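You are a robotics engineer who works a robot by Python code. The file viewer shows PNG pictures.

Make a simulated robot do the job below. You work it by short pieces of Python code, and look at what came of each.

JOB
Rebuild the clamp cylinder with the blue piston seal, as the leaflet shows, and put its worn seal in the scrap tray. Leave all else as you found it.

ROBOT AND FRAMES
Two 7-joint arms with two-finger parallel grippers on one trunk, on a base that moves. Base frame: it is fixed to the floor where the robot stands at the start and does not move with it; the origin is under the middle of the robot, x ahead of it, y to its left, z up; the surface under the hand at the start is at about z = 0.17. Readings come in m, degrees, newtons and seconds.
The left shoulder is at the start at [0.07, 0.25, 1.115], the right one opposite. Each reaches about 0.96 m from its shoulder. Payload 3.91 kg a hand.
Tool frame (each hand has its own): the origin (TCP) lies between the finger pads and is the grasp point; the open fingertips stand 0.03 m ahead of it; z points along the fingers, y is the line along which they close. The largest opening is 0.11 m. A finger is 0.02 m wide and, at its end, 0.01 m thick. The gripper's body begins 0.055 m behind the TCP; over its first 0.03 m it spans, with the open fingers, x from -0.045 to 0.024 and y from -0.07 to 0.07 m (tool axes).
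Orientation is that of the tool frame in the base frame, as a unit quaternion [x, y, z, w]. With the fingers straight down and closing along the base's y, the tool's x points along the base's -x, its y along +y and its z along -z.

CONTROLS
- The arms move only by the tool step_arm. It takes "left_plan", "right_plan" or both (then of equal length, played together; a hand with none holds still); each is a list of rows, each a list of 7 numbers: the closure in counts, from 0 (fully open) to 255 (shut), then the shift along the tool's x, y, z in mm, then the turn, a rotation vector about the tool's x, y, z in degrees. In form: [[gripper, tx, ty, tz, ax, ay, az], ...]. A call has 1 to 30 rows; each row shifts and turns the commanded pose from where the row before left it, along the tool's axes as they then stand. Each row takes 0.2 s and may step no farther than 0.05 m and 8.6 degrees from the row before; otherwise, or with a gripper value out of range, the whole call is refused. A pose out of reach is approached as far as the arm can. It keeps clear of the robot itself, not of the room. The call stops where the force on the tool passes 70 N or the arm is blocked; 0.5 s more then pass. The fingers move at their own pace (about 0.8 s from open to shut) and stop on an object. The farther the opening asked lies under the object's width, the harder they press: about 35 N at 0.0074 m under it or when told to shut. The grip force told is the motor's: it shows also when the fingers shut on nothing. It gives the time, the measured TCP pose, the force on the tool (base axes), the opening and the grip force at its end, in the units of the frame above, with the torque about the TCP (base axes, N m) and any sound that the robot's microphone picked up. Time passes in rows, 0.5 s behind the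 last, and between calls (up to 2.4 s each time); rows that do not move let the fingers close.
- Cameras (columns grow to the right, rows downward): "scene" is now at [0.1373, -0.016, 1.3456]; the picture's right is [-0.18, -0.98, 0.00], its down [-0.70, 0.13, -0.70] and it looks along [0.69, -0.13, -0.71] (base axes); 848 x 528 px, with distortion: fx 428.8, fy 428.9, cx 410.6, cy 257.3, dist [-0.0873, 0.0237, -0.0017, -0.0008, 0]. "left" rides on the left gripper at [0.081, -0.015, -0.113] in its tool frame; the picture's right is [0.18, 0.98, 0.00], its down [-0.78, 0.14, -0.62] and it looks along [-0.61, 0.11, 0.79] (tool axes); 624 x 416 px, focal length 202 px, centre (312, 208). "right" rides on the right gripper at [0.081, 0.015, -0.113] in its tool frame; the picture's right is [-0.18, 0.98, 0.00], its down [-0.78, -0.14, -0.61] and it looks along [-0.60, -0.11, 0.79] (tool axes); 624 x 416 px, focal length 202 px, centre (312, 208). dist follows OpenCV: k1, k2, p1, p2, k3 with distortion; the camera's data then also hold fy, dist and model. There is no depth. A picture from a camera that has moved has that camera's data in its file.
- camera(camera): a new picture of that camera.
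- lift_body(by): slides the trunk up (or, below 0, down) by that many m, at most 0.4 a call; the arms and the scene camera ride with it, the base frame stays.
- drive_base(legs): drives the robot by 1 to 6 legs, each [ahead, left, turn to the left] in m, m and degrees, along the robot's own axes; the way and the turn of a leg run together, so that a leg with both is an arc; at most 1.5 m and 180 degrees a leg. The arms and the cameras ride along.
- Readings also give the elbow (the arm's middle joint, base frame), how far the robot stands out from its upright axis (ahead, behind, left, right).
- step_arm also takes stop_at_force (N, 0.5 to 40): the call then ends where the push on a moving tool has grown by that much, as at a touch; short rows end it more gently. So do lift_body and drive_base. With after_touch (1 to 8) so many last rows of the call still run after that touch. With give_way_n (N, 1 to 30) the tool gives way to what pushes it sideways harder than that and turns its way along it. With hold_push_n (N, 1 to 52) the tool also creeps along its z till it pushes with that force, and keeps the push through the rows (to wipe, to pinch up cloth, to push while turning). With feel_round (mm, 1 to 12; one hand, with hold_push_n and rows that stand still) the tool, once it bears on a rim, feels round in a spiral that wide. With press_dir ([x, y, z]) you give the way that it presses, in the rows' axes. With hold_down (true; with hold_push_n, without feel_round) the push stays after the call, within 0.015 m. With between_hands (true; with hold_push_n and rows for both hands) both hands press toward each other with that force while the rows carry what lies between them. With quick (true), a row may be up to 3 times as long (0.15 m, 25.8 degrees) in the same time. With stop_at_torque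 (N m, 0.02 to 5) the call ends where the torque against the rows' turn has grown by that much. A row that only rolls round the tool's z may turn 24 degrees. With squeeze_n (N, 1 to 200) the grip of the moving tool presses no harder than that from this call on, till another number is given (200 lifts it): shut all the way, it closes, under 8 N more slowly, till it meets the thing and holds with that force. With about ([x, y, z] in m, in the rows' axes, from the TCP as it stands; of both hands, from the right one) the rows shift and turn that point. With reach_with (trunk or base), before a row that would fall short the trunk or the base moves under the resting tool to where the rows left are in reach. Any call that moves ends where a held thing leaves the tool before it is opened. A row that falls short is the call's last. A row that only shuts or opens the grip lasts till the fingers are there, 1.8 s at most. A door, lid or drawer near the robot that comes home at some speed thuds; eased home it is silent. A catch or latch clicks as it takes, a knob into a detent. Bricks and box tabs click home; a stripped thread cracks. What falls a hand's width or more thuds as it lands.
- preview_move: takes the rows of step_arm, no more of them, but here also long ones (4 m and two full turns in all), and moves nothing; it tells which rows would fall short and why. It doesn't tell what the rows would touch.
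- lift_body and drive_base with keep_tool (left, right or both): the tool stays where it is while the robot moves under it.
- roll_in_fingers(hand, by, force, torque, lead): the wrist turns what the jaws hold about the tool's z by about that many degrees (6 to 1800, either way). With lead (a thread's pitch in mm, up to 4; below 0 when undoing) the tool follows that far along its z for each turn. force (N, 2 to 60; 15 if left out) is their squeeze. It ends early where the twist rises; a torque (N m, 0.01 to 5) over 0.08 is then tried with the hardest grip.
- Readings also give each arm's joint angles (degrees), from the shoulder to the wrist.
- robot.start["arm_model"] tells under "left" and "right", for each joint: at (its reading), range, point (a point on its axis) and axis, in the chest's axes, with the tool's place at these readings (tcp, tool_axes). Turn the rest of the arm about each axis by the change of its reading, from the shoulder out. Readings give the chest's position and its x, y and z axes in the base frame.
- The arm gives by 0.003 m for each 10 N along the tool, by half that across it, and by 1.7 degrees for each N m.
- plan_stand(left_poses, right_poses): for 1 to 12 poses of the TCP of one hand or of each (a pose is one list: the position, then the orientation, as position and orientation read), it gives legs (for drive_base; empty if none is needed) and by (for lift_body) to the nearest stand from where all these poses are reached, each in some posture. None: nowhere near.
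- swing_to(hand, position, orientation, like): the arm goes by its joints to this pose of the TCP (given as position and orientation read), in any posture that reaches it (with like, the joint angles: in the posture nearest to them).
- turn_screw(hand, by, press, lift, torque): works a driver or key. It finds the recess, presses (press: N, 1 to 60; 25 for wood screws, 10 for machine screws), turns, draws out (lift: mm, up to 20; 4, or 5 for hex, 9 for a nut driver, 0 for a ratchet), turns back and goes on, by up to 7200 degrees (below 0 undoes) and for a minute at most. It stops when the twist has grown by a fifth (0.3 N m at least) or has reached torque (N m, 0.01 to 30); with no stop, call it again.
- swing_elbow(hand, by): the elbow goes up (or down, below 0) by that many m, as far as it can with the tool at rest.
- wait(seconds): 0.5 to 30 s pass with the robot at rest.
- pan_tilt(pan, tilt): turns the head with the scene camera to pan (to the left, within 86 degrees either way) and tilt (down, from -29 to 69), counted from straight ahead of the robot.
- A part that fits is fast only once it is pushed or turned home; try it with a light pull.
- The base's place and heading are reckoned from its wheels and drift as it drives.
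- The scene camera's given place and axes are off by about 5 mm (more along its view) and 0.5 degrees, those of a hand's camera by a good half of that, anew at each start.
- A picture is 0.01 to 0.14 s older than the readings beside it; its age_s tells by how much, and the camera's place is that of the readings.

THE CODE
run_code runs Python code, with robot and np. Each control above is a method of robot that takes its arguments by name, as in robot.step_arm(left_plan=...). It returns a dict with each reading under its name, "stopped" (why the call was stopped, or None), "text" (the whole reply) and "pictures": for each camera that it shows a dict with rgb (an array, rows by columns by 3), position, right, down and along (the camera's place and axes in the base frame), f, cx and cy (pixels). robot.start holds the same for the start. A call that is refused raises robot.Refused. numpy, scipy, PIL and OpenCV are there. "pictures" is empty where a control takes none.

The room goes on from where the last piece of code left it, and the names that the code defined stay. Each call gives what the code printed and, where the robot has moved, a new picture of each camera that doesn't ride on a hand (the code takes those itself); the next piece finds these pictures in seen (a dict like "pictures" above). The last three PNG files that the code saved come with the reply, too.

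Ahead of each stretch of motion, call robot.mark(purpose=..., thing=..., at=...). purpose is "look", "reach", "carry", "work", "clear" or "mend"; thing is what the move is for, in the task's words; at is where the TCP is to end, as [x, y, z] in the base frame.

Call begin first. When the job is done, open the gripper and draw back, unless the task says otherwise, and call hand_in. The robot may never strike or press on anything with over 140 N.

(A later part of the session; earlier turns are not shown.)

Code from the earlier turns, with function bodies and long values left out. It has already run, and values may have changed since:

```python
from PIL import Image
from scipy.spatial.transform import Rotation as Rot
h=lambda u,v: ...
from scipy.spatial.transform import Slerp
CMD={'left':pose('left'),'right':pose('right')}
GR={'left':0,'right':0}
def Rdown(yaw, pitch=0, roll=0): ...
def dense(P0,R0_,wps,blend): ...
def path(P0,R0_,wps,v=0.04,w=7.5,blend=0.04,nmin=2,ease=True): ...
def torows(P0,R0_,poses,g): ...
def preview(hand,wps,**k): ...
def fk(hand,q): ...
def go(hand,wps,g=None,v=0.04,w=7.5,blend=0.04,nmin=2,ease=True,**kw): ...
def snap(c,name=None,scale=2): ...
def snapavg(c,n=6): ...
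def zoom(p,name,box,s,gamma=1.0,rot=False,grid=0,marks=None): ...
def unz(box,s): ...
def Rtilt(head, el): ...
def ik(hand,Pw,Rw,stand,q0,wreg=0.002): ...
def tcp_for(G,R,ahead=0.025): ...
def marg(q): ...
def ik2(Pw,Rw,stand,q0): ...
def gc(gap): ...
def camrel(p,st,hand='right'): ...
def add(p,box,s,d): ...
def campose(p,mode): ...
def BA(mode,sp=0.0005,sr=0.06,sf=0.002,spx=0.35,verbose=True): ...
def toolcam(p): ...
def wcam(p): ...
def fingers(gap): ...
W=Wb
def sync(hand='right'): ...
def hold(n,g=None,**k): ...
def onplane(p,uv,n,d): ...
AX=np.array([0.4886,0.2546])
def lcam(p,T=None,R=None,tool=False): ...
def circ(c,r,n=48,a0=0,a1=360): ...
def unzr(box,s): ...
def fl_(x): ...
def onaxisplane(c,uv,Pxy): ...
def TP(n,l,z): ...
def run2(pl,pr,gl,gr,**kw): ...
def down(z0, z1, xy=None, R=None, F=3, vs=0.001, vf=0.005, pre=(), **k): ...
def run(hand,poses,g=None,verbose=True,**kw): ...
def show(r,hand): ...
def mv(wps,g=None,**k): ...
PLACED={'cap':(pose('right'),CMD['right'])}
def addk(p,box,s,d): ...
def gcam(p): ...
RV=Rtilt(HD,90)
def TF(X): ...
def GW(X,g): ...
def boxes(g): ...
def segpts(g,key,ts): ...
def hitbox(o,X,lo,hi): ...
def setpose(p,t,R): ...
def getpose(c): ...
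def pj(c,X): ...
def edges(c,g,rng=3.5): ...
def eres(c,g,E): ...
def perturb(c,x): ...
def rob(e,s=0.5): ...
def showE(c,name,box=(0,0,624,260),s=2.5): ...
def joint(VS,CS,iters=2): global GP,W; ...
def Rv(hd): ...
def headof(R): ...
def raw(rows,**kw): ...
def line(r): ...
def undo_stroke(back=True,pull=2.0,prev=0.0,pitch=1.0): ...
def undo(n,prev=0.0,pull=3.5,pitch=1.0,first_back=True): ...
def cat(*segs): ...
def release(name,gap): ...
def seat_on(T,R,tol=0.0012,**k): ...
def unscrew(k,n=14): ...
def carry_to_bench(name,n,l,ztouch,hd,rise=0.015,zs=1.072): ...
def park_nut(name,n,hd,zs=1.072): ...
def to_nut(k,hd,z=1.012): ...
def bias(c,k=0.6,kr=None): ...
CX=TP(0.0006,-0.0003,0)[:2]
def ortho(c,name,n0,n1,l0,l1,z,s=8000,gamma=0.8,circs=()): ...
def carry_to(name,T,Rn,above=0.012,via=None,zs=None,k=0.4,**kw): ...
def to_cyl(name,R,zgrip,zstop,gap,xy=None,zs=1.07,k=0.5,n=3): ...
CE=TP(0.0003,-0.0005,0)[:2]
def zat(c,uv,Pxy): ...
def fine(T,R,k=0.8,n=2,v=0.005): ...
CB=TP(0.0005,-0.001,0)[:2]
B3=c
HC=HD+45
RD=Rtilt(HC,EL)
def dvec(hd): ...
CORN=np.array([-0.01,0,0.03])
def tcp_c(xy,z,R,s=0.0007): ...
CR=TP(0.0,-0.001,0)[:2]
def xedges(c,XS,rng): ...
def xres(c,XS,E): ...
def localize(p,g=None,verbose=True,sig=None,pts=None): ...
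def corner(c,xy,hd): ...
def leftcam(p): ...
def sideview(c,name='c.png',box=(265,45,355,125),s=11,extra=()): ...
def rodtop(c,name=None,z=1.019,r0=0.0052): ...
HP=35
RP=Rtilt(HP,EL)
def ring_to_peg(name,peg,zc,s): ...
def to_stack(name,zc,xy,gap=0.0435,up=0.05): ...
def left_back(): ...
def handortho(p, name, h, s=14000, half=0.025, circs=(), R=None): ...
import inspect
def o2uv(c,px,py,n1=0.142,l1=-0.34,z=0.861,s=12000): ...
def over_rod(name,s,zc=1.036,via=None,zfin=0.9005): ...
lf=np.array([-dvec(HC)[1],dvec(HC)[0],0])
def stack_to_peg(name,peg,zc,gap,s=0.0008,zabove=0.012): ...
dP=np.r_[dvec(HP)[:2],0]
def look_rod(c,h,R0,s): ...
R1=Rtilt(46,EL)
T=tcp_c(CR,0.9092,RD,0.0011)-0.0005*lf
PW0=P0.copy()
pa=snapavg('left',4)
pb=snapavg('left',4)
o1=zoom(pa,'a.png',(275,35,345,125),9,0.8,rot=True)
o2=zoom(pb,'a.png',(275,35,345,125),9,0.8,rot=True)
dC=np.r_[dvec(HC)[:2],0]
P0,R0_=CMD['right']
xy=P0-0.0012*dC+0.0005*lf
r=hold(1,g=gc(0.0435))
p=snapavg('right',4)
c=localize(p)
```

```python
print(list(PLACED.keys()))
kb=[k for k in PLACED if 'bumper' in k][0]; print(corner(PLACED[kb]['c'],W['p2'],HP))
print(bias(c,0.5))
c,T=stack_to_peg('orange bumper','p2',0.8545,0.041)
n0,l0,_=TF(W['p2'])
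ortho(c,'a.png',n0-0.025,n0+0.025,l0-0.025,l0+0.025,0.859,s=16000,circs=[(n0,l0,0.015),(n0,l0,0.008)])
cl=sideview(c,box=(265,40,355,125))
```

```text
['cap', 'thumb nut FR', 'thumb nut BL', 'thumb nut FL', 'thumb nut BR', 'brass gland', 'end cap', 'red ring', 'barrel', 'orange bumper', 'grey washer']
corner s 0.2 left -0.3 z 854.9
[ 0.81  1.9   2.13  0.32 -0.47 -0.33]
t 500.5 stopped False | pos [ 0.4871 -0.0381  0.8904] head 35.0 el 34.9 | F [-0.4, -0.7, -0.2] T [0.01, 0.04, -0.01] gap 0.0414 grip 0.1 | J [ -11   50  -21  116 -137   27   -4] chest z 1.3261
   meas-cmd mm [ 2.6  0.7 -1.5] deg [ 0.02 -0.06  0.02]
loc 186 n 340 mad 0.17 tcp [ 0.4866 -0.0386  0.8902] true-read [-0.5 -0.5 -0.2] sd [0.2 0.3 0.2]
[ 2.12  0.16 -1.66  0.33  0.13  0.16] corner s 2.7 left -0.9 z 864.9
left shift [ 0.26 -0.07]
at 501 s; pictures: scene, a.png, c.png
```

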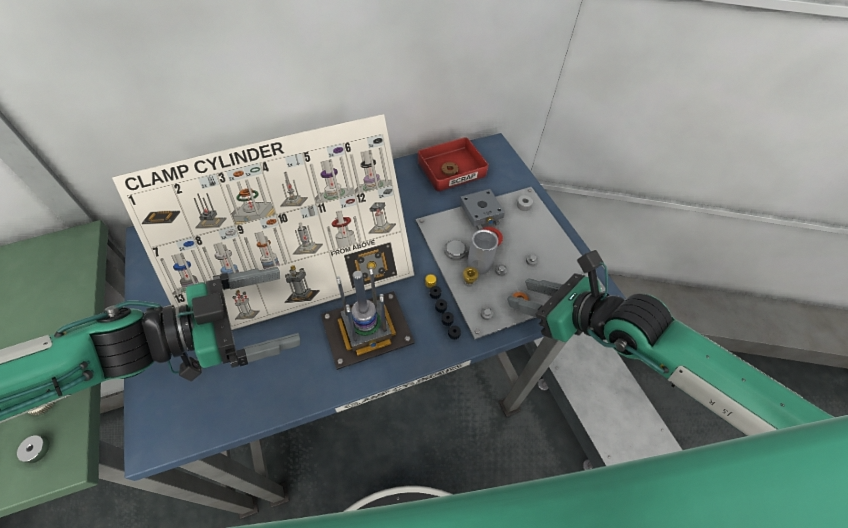

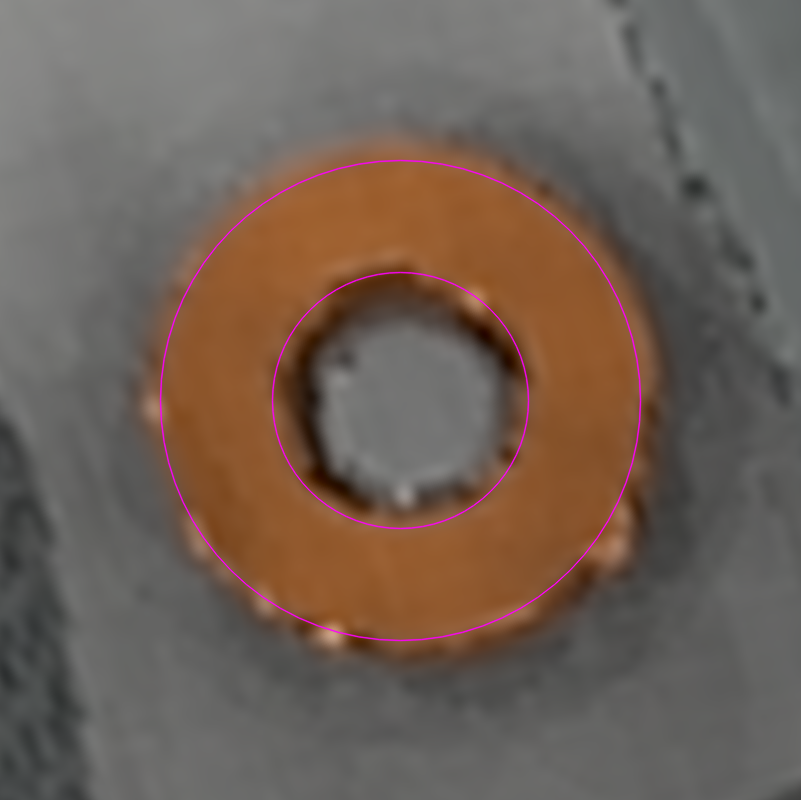

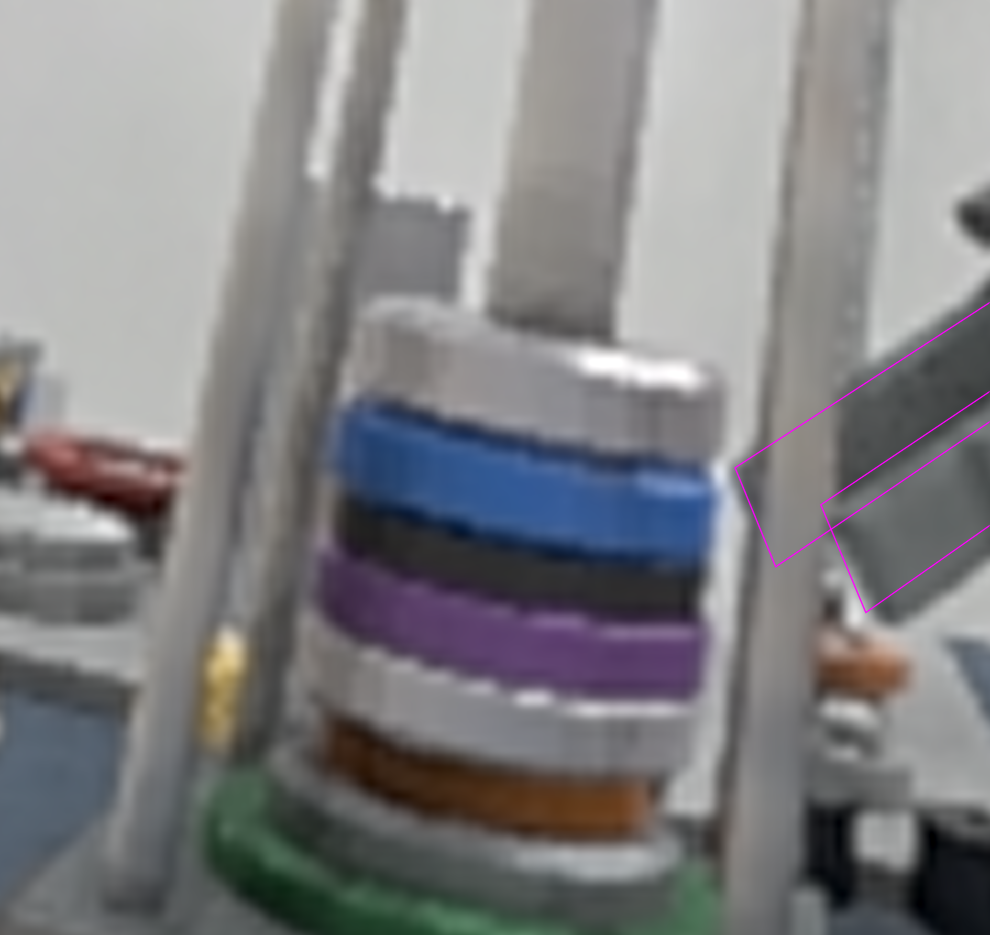

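```python
BS=TP(n0+0.0005,l0-0.0001,0); T=tcp_c(BS,0.8548,RP,0.0008)
r=mv([(T+[0,0,0.005],RP),(T,RP)],v=0.003,blend=0.003,stop_at_force=4,verbose=False)
p=snapavg('right',4); c=localize(p); print(corner(c,BS,HP))
X=c['tcp']+c['Rt'].apply(CORN)-np.r_[BS[:2],0]; lP=np.array([-dP[1],dP[0],0]); zc=X[2]
o1=handortho(c,None,0.859-zc,half=0.022,R=RP,s=16000,circs=[(-0.001,0,0.0155)])
if abs(zc-0.8548)<0.0008 and -0.0003<X@dP<0.002 and abs(X@lP)<0.001:
    r=hold(1,g=255,squeeze_n=14)
    p=snapavg('right',4); c=localize(p); print(corner(c,BS,HP))
    o2=handortho(c,None,0.859-zc,half=0.022,R=RP,s=16000,circs=[(-0.001,0,0.0155)])
    Image.fromarray(np.hstack([o1,o2])).save('a.png')
else: Image.fromarray(o1).save('a.png')
```

```text
loc 188 n 311 mad 0.19 tcp [ 0.4862 -0.0387  0.8797] true-read [-0.2 -0.6 -0.5] sd [0.2 0.3 0.2]
corner s 1.8 left -0.4 z 854.3
t 503.1 stopped False | pos [ 0.4866 -0.0382  0.8801] head 35.2 el 35.3 | F [0.8, -0.1, 0.1] T [0.02, 0.02, 0.02] gap 0.0295 grip 11.8 | J [ -11   50  -22  114 -137   26   -5] chest z 1.3261
   meas-cmd mm [ 1.6  0.6 -0.1] deg [-0.04  0.3   0.19]
loc 189 n 312 mad 0.20 tcp [ 0.4864 -0.0388  0.8796] true-read [-0.2 -0.6 -0.5] sd [0.2 0.3 0.2]
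corner s 1.9 left -0.6 z 854.2
at 503 s; pictures: scene, a.png
```

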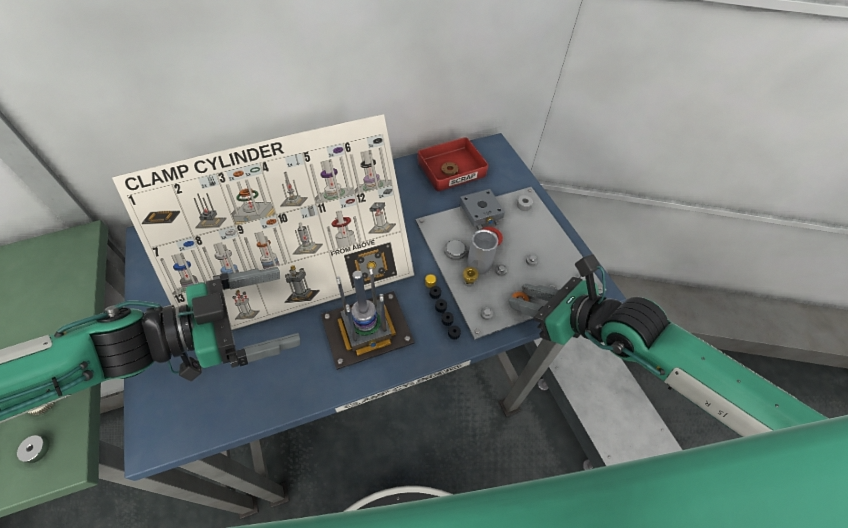

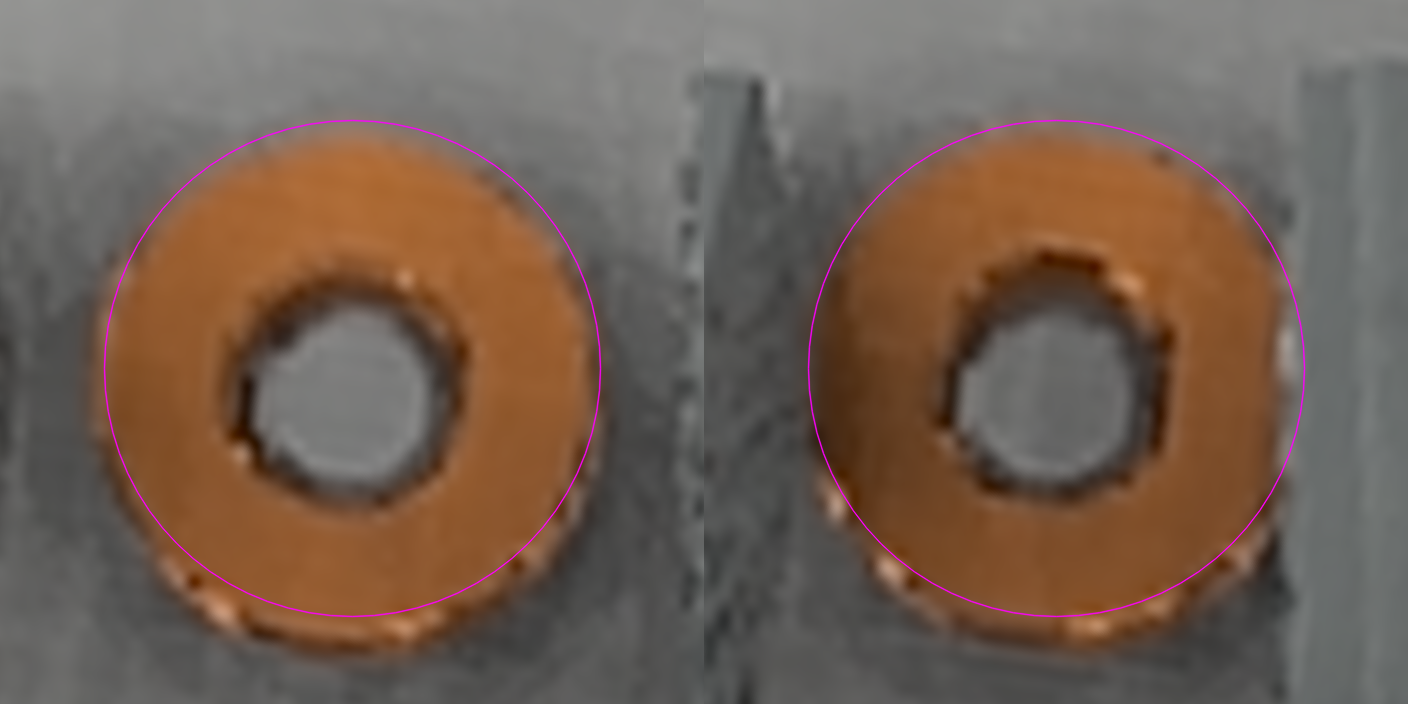

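```python
c=over_rod('orange bumper',0.0017,via=[(tcp_c(TP(-0.03,-0.18,0),1.03,R1,0),R1)],zfin=0.917)
print(bias(c,0.4))
c=fine(tcp_c(CR,1.028,RD,0.002)-0.0005*lf,RD,k=0.0,n=4,v=0.004); print(corner(c,CR,HC))
cl=look_rod(c,0.0047,0.0153,0.0017)
```

```text
t 507.0 stopped False | pos [0.4818 0.2416 1.0645] head 57.2 el 35.3 | F [0.4, -1.6, -1.1] T [0.05, -0.01, -0.03] gap 0.0295 grip 11.9 | J [  22   25  -43  129 -145   68    4] chest z 1.3261
   meas-cmd mm [ 2.3  2.4 -0.9] deg [-0.17  0.26  0.14]
loc 190 n 62 mad 0.05 tcp [0.481  0.2415 1.0638] true-read [-0.8 -0.1 -0.7] sd [0.7 0.7 1. ]
[ 1.52  2.28 -1.57 -0.14  0.35  0.04] corner s 4.3 left 0.1 z 1038.3
[ 0.99  1.48 -1.02 -0.09  0.23  0.03]
true-target mm/deg [-0.53 -0.91 -1.19 -0.14  0.36  0.02]
corner s 0.8 left -0.4 z 1026.7
left shift [-0.27  0.2 ]
at 508 s; pictures: scene, a.png, c.png
```

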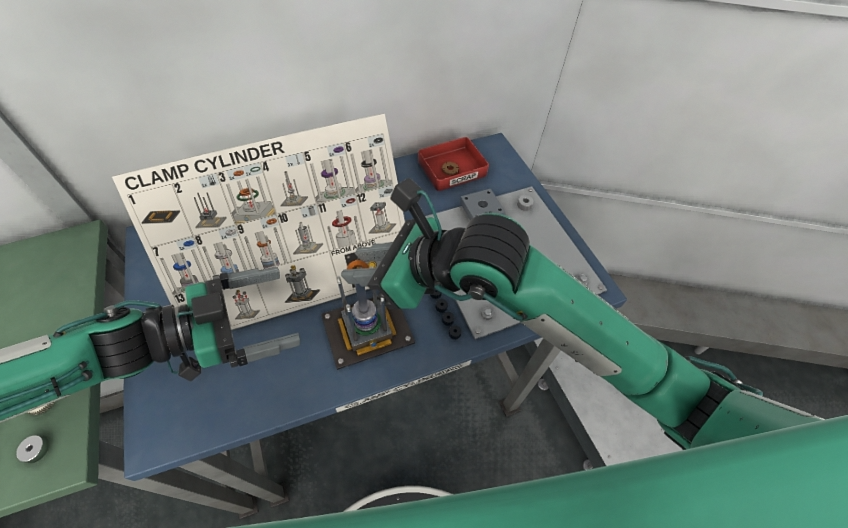

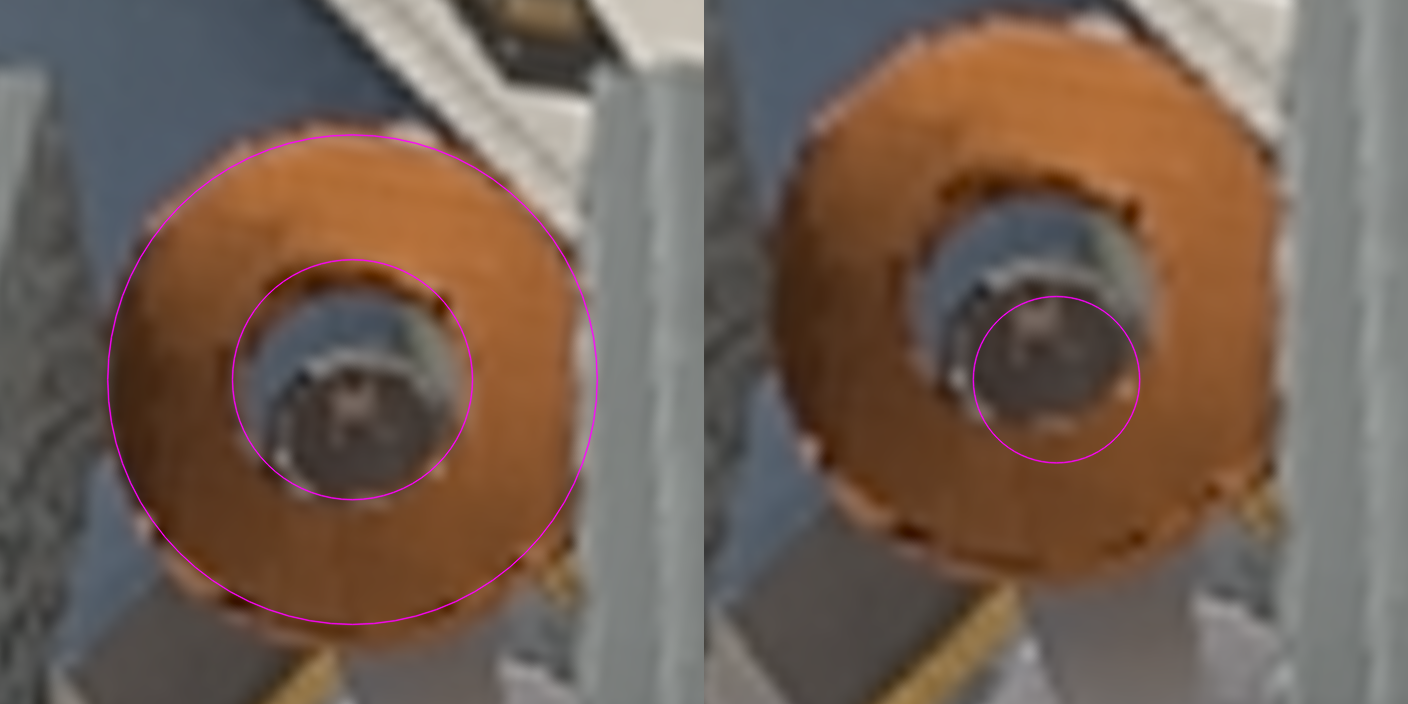

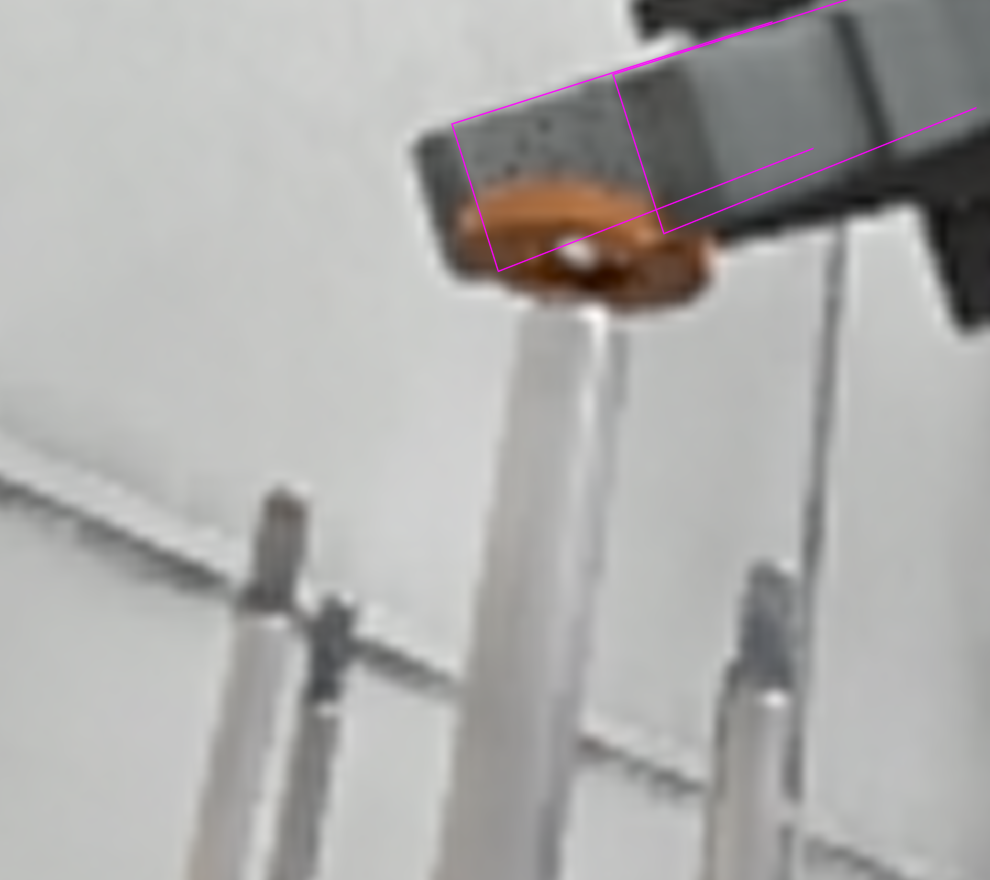

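```python
print(bias(c,0.9))
T=tcp_c(CR,1.0245,RD,0.0018)-0.0001*lf
r=down(T[2]-0.001,tcp_c(CR,1.010,RD)[2],xy=T,R=RD,F=2.5,vs=0.0015,vf=0.002,pre=[(T+[0,0,0.001],RD)])
p=snapavg('right',4); c=localize(p); print(corner(c,CR,HC))
cl=look_rod(c,0.0047,0.0153,0.0017)
```

```text
[-0.53 -0.91 -1.19 -0.14  0.36  0.02]
t 511.2 stopped False | pos [0.4806 0.2394 1.0369] head 57.0 el 34.5 | F [1.2, -0.1, -0.1] T [-0.02, -0.01, 0.0] gap 0.0295 grip 12.0 | J [  19   26  -44  127 -146   63    2] chest z 1.3261
   meas-cmd mm [1.  0.1 1.5] deg [ 0.31 -0.41 -0.12]
loc 193 n 101 mad 0.06 tcp [0.4793 0.2398 1.0365] true-read [-1.3  0.4 -0.4] sd [0.6 0.6 0.8]
corner s 2.3 left 0.5 z 1011.3
left shift [-0.3   0.23]
at 511 s; pictures: scene, a.png, c.png
```

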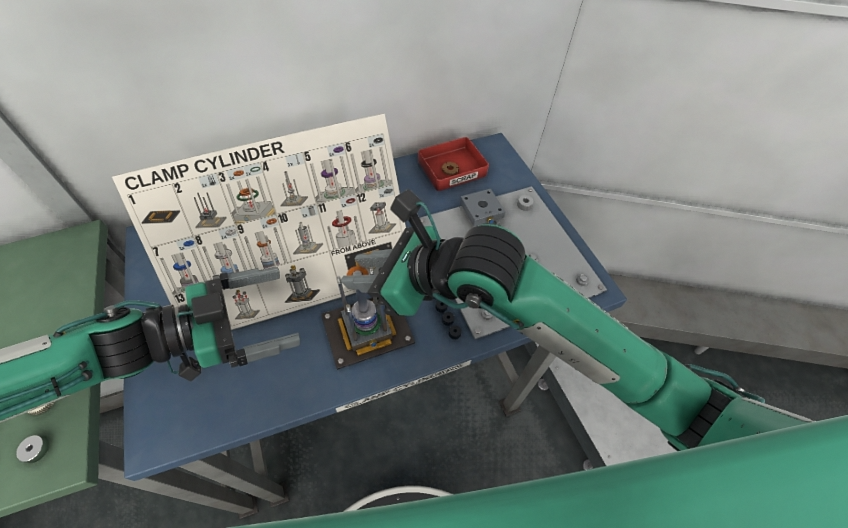

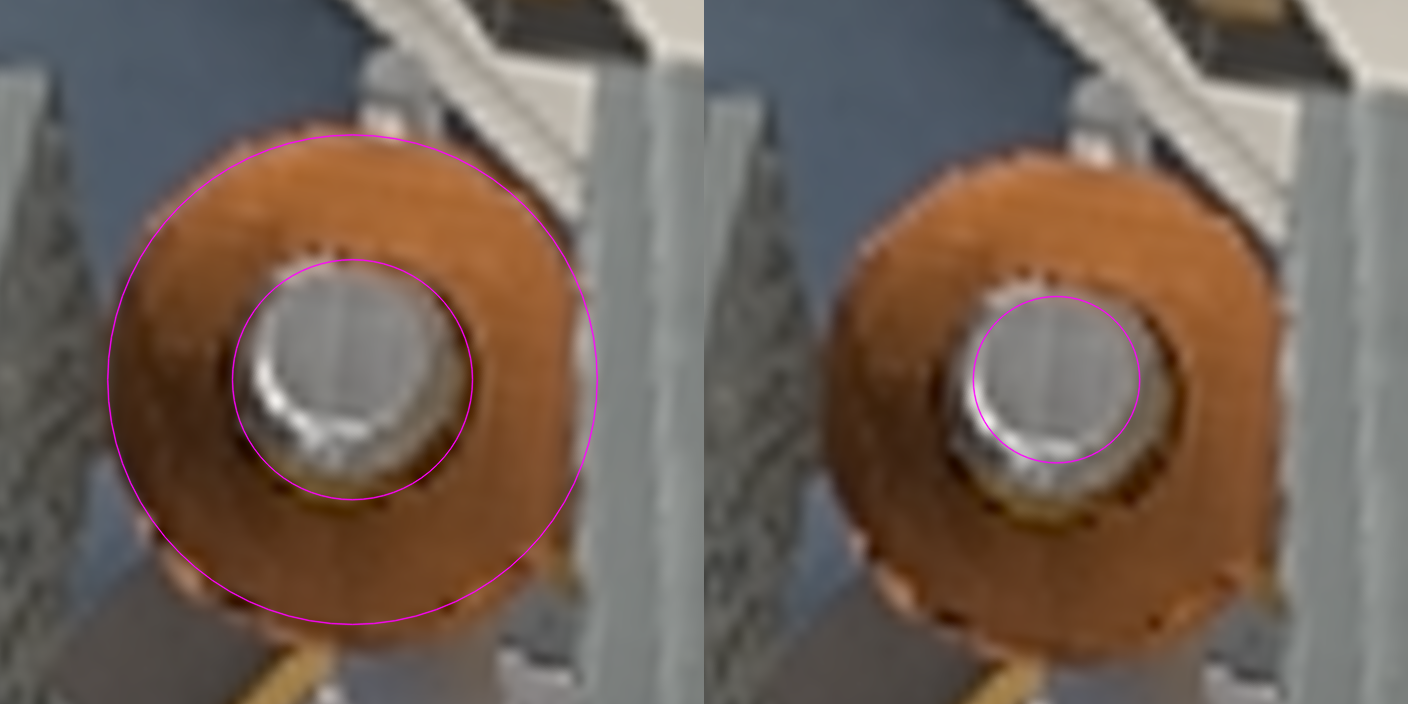

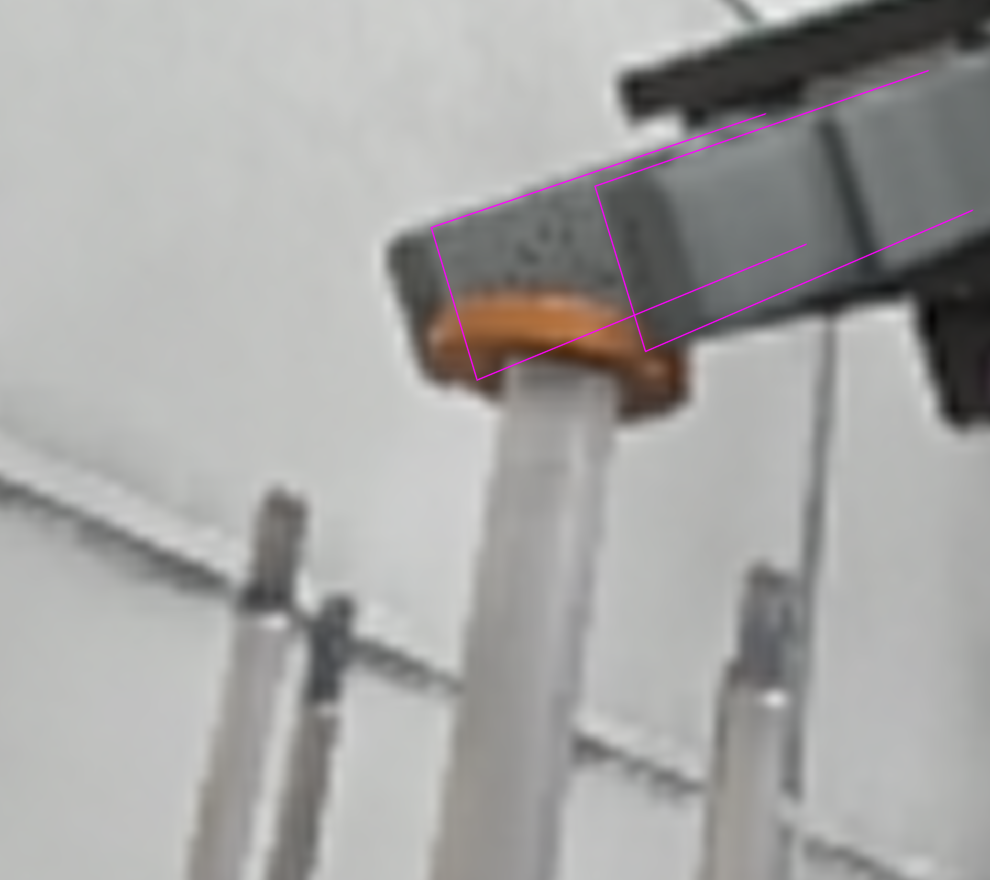

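```python
T=tcp_c(CR,0.9163,RD,0.0004)+0.0001*lf
r=down(T[2]+0.006,T[2]-0.003,xy=T,R=RD,F=3,vs=0.0012,vf=0.005)
p=snapavg('right',4); c=localize(p); print(corner(c,CR,HC))
o1=zoom(snapavg('left',4),'a.png',(275,45,345,125),9,0.8,rot=True)
zc=(c['tcp']+c['Rt'].apply(CORN))[2]
if zc<0.9175:
    robot.mark(purpose="clear",thing="orange bumper",at=tcp_c(CR,0.93,RD,-0.06).tolist())
    r=hold(1,g=gc(0.038))
    p=snapavg('right',4); c=localize(p); print(corner(c,CR,HC))
o2=zoom(snapavg('left',4),'a.png',(275,45,345,125),9,0.8,rot=True)
Image.fromarray(np.hstack([o1,o2])).save('a.png')
```

```text
t 516.6 stopped False | pos [0.479  0.2369 0.9423] head 57.1 el 34.5 | F [-0.9, -0.2, 1.1] T [0.04, 0.01, -0.01] gap 0.0295 grip 11.9 | J [  13   28  -47  118 -148   49   -4] chest z 1.3264
   meas-cmd mm [ 0.3 -1.3  3.6] deg [ 0.38 -0.32 -0.  ]
loc 195 n 119 mad 0.09 tcp [0.4794 0.2381 0.9416] true-read [ 0.4  1.2 -0.7] sd [0.4 0.4 0.4]
corner s 0.9 left -0.5 z 916.4
t 517.3 stopped False | pos [0.4805 0.2373 0.9408] head 57.2 el 34.7 | F [0.5, -1.2, 0.0] T [0.04, -0.03, 0.01] gap 0.0376 grip 0.1 | J [  13   28  -47  118 -148   49   -4] chest z 1.3263
   meas-cmd mm [ 1.8 -0.9  2.1] deg [ 0.26 -0.21  0.06]
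loc 197 n 120 mad 0.09 tcp [0.4797 0.2377 0.9405] true-read [-0.8  0.4 -0.3] sd [0.4 0.4 0.4]
corner s 0.6 left -0.9 z 915.2
at 517 s; pictures: scene, a.png
```

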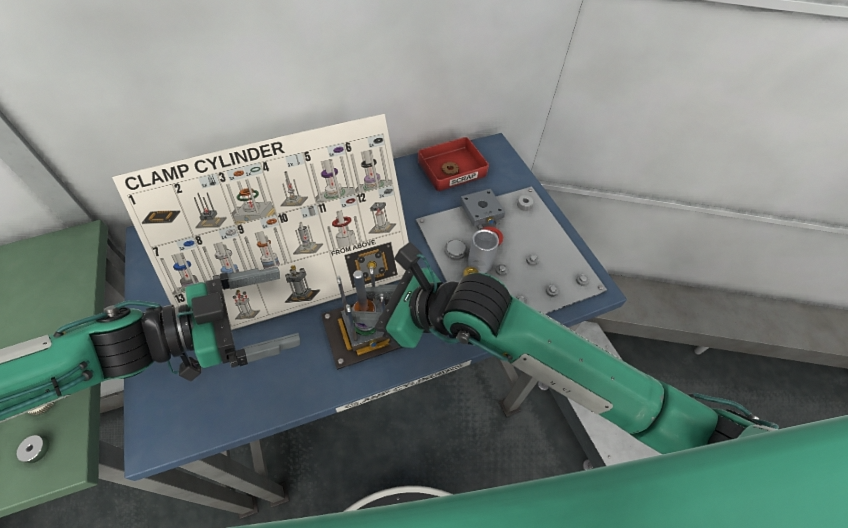

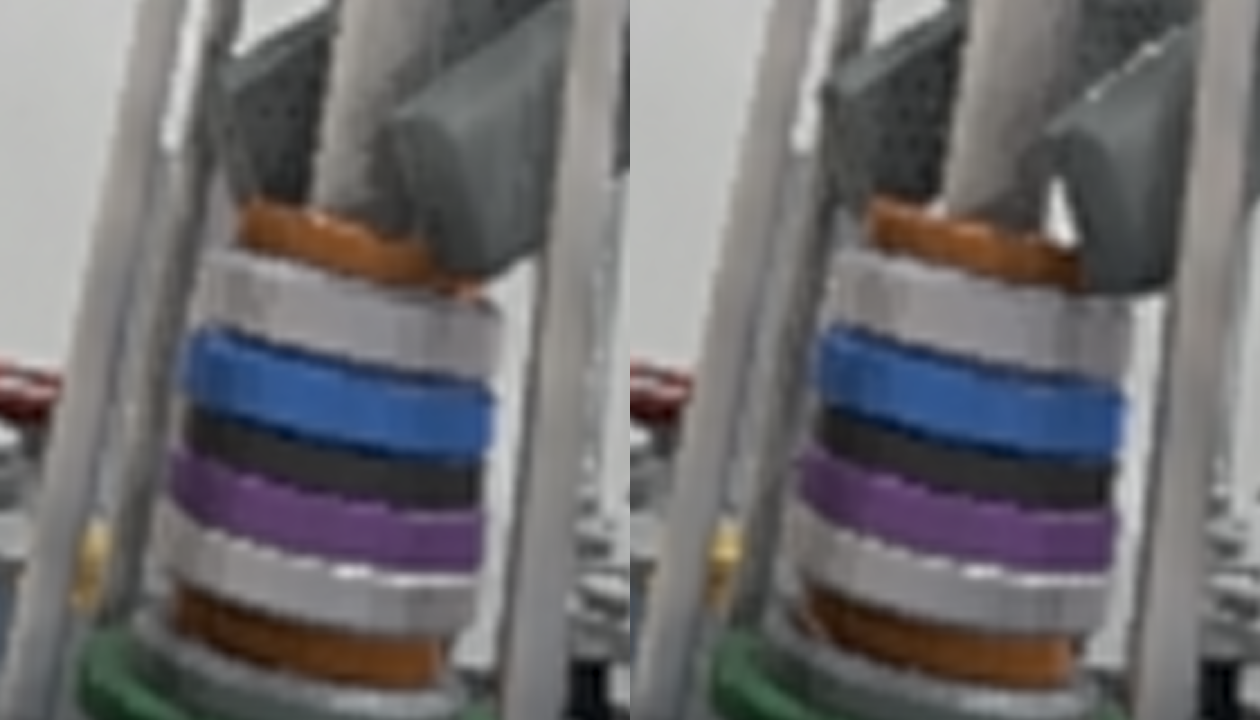

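```python
for k,v in PLACED.items():
    st=v['c']['state']; print(k,np.round(v['c']['tcp'],4),'hd %.0f'%headof(v['c']['Rt']),st['right_joint angles'],st['right_elbow'],st['right_finger_gap'],st['chest position'][2])
for k in ['B0','B1','B2','B3','K0','K1','K2','K3','K4','E0','E1','E2','E3','E4','G0','G1','G2']:
    v=globals()[k]; st=v['state']; print(k,v['cam'],np.round(v.get('tcp',st['right_position']),4),st['right_joint angles'],st['right_elbow'],st['right_finger_gap'],st['right_grip_force'])
print([ (j['range']) for j in robot.start['arm_model']['right']['joints']] if 'joints' in robot.start['arm_model']['right'] else robot.start['arm_model']['right'])
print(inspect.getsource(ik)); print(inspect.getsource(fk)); print(CB,CE,CX,CR,AX)
```

```text
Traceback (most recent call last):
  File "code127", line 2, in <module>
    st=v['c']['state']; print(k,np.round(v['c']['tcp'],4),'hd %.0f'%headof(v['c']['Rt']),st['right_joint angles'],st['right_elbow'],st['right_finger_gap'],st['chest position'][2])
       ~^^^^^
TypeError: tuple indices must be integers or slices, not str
at 517 s; pictures: none, as the robot has not moved
```

```python
for k,v in PLACED.items():
    try:
        st=v['c']['state']; print(k,np.round(v['c']['tcp'],4),'hd %.0f'%headof(v['c']['Rt']),st['right_joint angles'],st['right_elbow'],st['right_finger_gap'],st['chest position'][2])
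    except Exception as e: print(k,'-',type(v), v if isinstance(v,tuple) else list(v))
for k in ['B0','B1','B2','B3','K0','K1','K2','K3','K4','E0','E1','E2','E3','E4','G0','G1','G2']:
    v=globals()[k]; st=v['state']; print(k,v['cam'],np.round(v.get('tcp',st['right_position']),4),st['right_joint angles'],st['right_elbow'],st['right_finger_gap'],st['right_grip_force'])
print([ (j['range']) for j in robot.start['arm_model']['right']['joints']] if 'joints' in robot.start['arm_model']['right'] else robot.start['arm_model']['right'])
print(CB,CE,CX,CR,AX)
```

```text
cap - <class 'tuple'> ((array([0.5686, 0.1249, 0.8704]), Rotation.from_matrix(array([[ 0.9788,  0.2048,  0.0036],
                            [ 0.2048, -0.9788,  0.0044],
                            [ 0.0044, -0.0036, -1.    ]]))), (array([0.5692, 0.1255, 0.8704]), Rotation.from_matrix(array([[ 0.9781,  0.2079,  0.    ],
                            [ 0.2079, -0.9781,  0.    ],
                            [ 0.    , -0.    , -1.    ]]))))
thumb nut FR [0.5403 0.1219 0.8804] hd 12 [61.0, 32.2, -89.6, 97.6, -116.9, 78.2, 55.9] [0.3821, -0.2079, 1.1542] 0.0287 1.3223
thumb nut BL [0.5114 0.1163 0.8776] hd 12 [63.9, 34.3, -95.7, 102.4, -116.1, 74.8, 60.4] [0.3836, -0.2202, 1.1673] 0.0292 1.3223
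thumb nut FL [0.4845 0.1111 0.8764] hd -168 [72.9, 34.4, -109.3, 106.8, -113.6, 66.8, -112.3] [0.4017, -0.2231, 1.2181] 0.0286 1.3243
thumb nut BR [0.4548 0.1037 0.8779] hd -168 [73.6, 35.5, -112.3, 111.6, -116.5, 66.9, -107.7] [0.4002, -0.2272, 1.2222] 0.0288 1.3257
brass gland [0.5584 0.054  0.8971] hd -168 [75.6, 38.1, -106.8, 97.8, -106.1, 66.5, -127.6] [0.3963, -0.2412, 1.2416] 0.0402 1.3279
end cap [ 0.7233 -0.0079  0.8875] hd -168 [73.8, 28.6, -99.3, 60.9, -94.7, 68.1, -157.6] [0.4234, -0.1863, 1.2187] 0.0844 1.3231
red ring [ 0.6483 -0.0073  0.8881] hd 12 [70.1, 37.5, -95.9, 80.0, -103.6, 70.0, 33.7] [0.3888, -0.239, 1.2124] 0.0611 1.3261
barrel [0.5974 0.0248 0.9449] hd 12 [72.0, 41.4, -93.1, 95.5, -105.7, 76.5, 44.1] [0.3752, -0.2618, 1.2293] 0.0602 1.3252
orange bumper [ 0.4841 -0.0394  0.8803] hd 35 [-12.7, 48.5, -19.9, 115.0, -136.8, 27.0, -6.7] [0.037, -0.3092, 1.0588] 0.0436 1.3251
grey washer [0.4699 0.0269 0.8828] hd 35 [-14.0, 36.0, -18.7, 118.7, -146.6, 36.3, -7.4] [0.0186, -0.2438, 1.0048] 0.0431 1.3253
B0 right [0.4858 0.2562 0.9966] [76.6, 17.1, -96.2, 104.5, -105.2, 83.8, 76.7] [0.4556, -0.1084, 1.2354] 0.0611 0.1
B1 right [0.4894 0.2544 0.9704] [74.6, 17.1, -97.5, 102.6, -107.3, 81.8, 75.4] [0.4542, -0.1097, 1.2197] 0.0472 27.9
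B2 right [0.4895 0.2524 1.1382] [86.8, 18.1, -86.1, 108.1, -92.1, 93.8, 77.6] [0.4653, -0.1146, 1.3091] 0.0472 27.3
B3 right [0.5974 0.0248 0.9449] [72.0, 41.4, -93.1, 95.5, -105.7, 76.5, 44.1] [0.3752, -0.2618, 1.2293] 0.0602 0.0
K0 right [0.4897 0.2545 1.0051] [81.1, 17.3, -98.3, 105.1, -101.4, 81.9, -13.1] [0.461, -0.1131, 1.2537] 0.0597 0.0
K1 right [0.4886 0.2544 0.9791] [78.9, 17.0, -99.8, 104.1, -104.1, 80.0, -13.0] [0.4586, -0.1094, 1.238] 0.0553 0.1
K2 right [0.4885 0.254  0.9793] [78.8, 17.3, -99.7, 104.2, -104.0, 79.8, -13.2] [0.4585, -0.1127, 1.2388] 0.0492 9.4
K3 right [ 0.6499 -0.0088  0.9009] [71.1, 38.2, -95.5, 81.0, -102.7, 70.8, 33.4] [0.3874, -0.241, 1.2164] 0.0492 9.8
K4 right [ 0.6483 -0.0073  0.8881] [70.1, 37.5, -95.9, 80.0, -103.6, 70.0, 33.7] [0.3888, -0.239, 1.2124] 0.0611 0.0
E0 right [0.4891 0.2556 1.0105] [83.8, 16.8, -101.4, 105.2, -99.7, 78.9, -102.4] [0.4629, -0.109, 1.2773] 0.0855 0.1
E1 right [0.4889 0.2542 0.9863] [81.9, 16.5, -102.9, 104.0, -101.7, 77.6, -102.2] [0.4633, -0.1056, 1.2642] 0.0696 35.0
E2 right [0.4894 0.2539 0.9989] [82.9, 16.8, -102.1, 104.7, -100.6, 78.3, -102.2] [0.4626, -0.109, 1.2724] 0.0696 35.7
E3 right [0.4892 0.2552 1.0755] [88.6, 17.7, -96.8, 107.6, -93.7, 83.3, -101.8] [0.463, -0.1141, 1.3131] 0.0696 34.9
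E4 right [ 0.7233 -0.0079  0.8875] [73.8, 28.6, -99.3, 60.9, -94.7, 68.1, -157.6] [0.4234, -0.1863, 1.2187] 0.0844 0.1
G0 right [0.4901 0.2557 1.0342] [86.4, 16.9, -101.2, 106.1, -97.2, 79.0, -102.0] [0.4654, -0.1117, 1.2987] 0.0399 0.0
G1 right [0.4888 0.2546 1.004 ] [83.9, 16.5, -103.0, 104.7, -99.6, 77.4, -102.2] [0.4643, -0.1072, 1.2823] 0.0273 20.8
G2 right [0.4888 0.2549 1.0811] [89.8, 17.7, -97.8, 107.7, -92.9, 82.4, -102.1] [0.4626, -0.1181, 1.3196] 0.0273 20.9
{'at': [72.57, 59.76, -50.36, 122.59, -84.23, 115.16, -118.95], 'range': [[-66.0, 170.0], [-23.0, 147.0], [-147.0, 147.0], [2.0, 144.0], [-164.0, 164.0], [-115.0, 115.0], [-172.0, 172.0]], 'point': [[0.066, -0.1736, 0.0007], [0.066, -0.2492, 0.0007], [0.1237, -0.3529, -0.0171], [0.2749, -0.5871, -0.0504], [0.3434, -0.5036, 0.0021], [0.453, -0.3043, 0.1096], [0.4533, -0.3043, 0.0546]], 'axis': [[0.0, -1.0, 0.0007], [-0.2962, -0.0007, -0.9551], [0.481, -0.8641, -0.1485], [-0.2984, -0.3207, 0.899], [0.4354, 0.7924, 0.4272], [-0.875, 0.4841, -0.006], [0.0064, -0.0008, -1.0]], 'slides': [False, False, False, False, False, False, False], 'tcp': [0.4542, -0.3044, -0.0804], 'tool_axes': [[-1.0, 0.0001, -0.0064], [0.0001, 1.0, -0.0008], [0.0064, -0.0008, -1.0]]}
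[0.4893 0.2537] [0.489  0.2542] [0.4892 0.2544] [0.4888 0.2536] [0.4886 0.2546]
at 517 s; pictures: none, as the robot has not moved
```

```python
print(bias(c,0.5))
P0,R0_=CMD['right']; BX=np.array([0.5974,0.0248])
sl=Slerp([0,1],Rot.concatenate([RD,RV])) if 'Slerp' in globals() else None
def between(Ra,Rb,t): return Ra*Rot.from_rotvec(t*(Ra.inv()*Rb).as_rotvec())
print(np.degrees((RD.inv()*RV).magnitude()))
wps=[(P0-0.012*dC+[0,0,0.006],RD),(P0-0.07*dC+[0,0,0.025],RD),(TP(-0.02,-0.20,1.0),between(RD,RV,0.6)),(np.r_[BX,1.0],RV),(np.r_[BX,0.968],RV)]
preview('right',wps,v=0.03,blend=[0.005,0.03,0.05,0.02])
```

```text
[ 0.96 -0.53  1.82  0.33 -0.09  0.03]
69.93222260059294
15 rows
every row is in reach
at 517 s; pictures: scene
```

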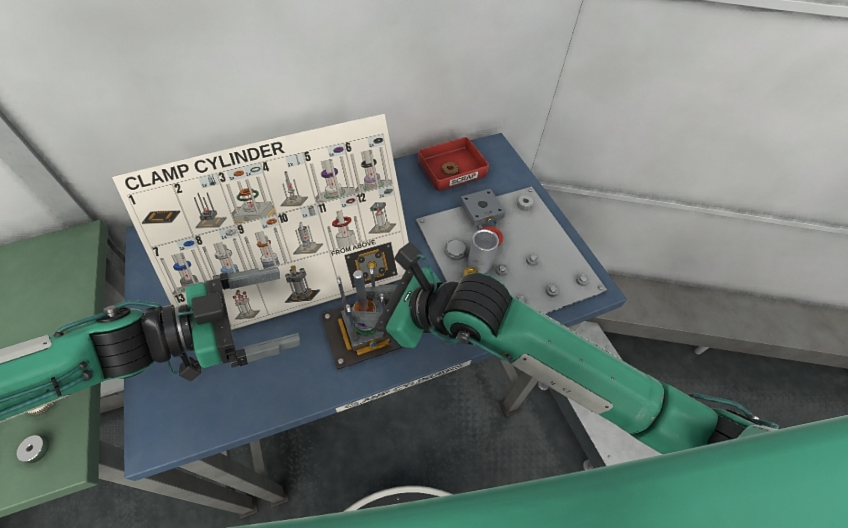

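```python
robot.mark(purpose="reach",thing="barrel",at=[BX[0],BX[1],0.9448])
ps=path(P0,R0_,wps,v=0.03,blend=[0.005,0.03,0.05,0.02])
gs=[GR['right'] if np.linalg.norm(P_[:2]-P0[:2])<0.07 else gc(0.061) for P_,_ in ps]
r=run('right',ps,gs); p=snapavg('right',4); c=localize(p); print(bias(c,0.4)); Ba1=c
n0,l0,_=TF(np.r_[BX,0]); print(n0,l0)
o1=ortho(c,None,n0-0.035,n0+0.035,l0-0.035,l0+0.035,0.9215,s=10000,circs=[(n0,l0,0.024),(n0,l0,0.021)])
o2=ortho(B3,None,n0-0.035,n0+0.035,l0-0.035,l0+0.035,0.9215,s=10000,circs=[(n0,l0,0.024),(n0,l0,0.021)])
Image.fromarray(np.hstack([o1,o2])).save('a.png'); Image.fromarray(p['rgb']).save('b.png')
zoom(snapavg('left',4),'c.png',(265,35,355,135),9,0.8,rot=True)
```

```text
t 520.8 stopped False | pos [0.5984 0.0244 0.9684] head 12.2 el 89.5 | F [0.2, 0.0, -0.3] T [-0.01, 0.03, 0.0] gap 0.0604 grip 0.1 | J [  45   34  -50   97 -126  101   33] chest z 1.3264
   meas-cmd mm [ 1.  -0.4  0.4] deg [ 0.05 -0.46  0.07]
loc 199 n 239 mad 0.11 tcp [0.5993 0.0246 0.9679] true-read [ 0.9  0.2 -0.5] sd [0.3 0.3 0.2]
[ 1.92 -0.17 -0.08  0.19 -0.43 -0.  ]
0.05821247040403817 -0.24750108745106356
at 521 s; pictures: scene, a.png, b.png, c.png
```

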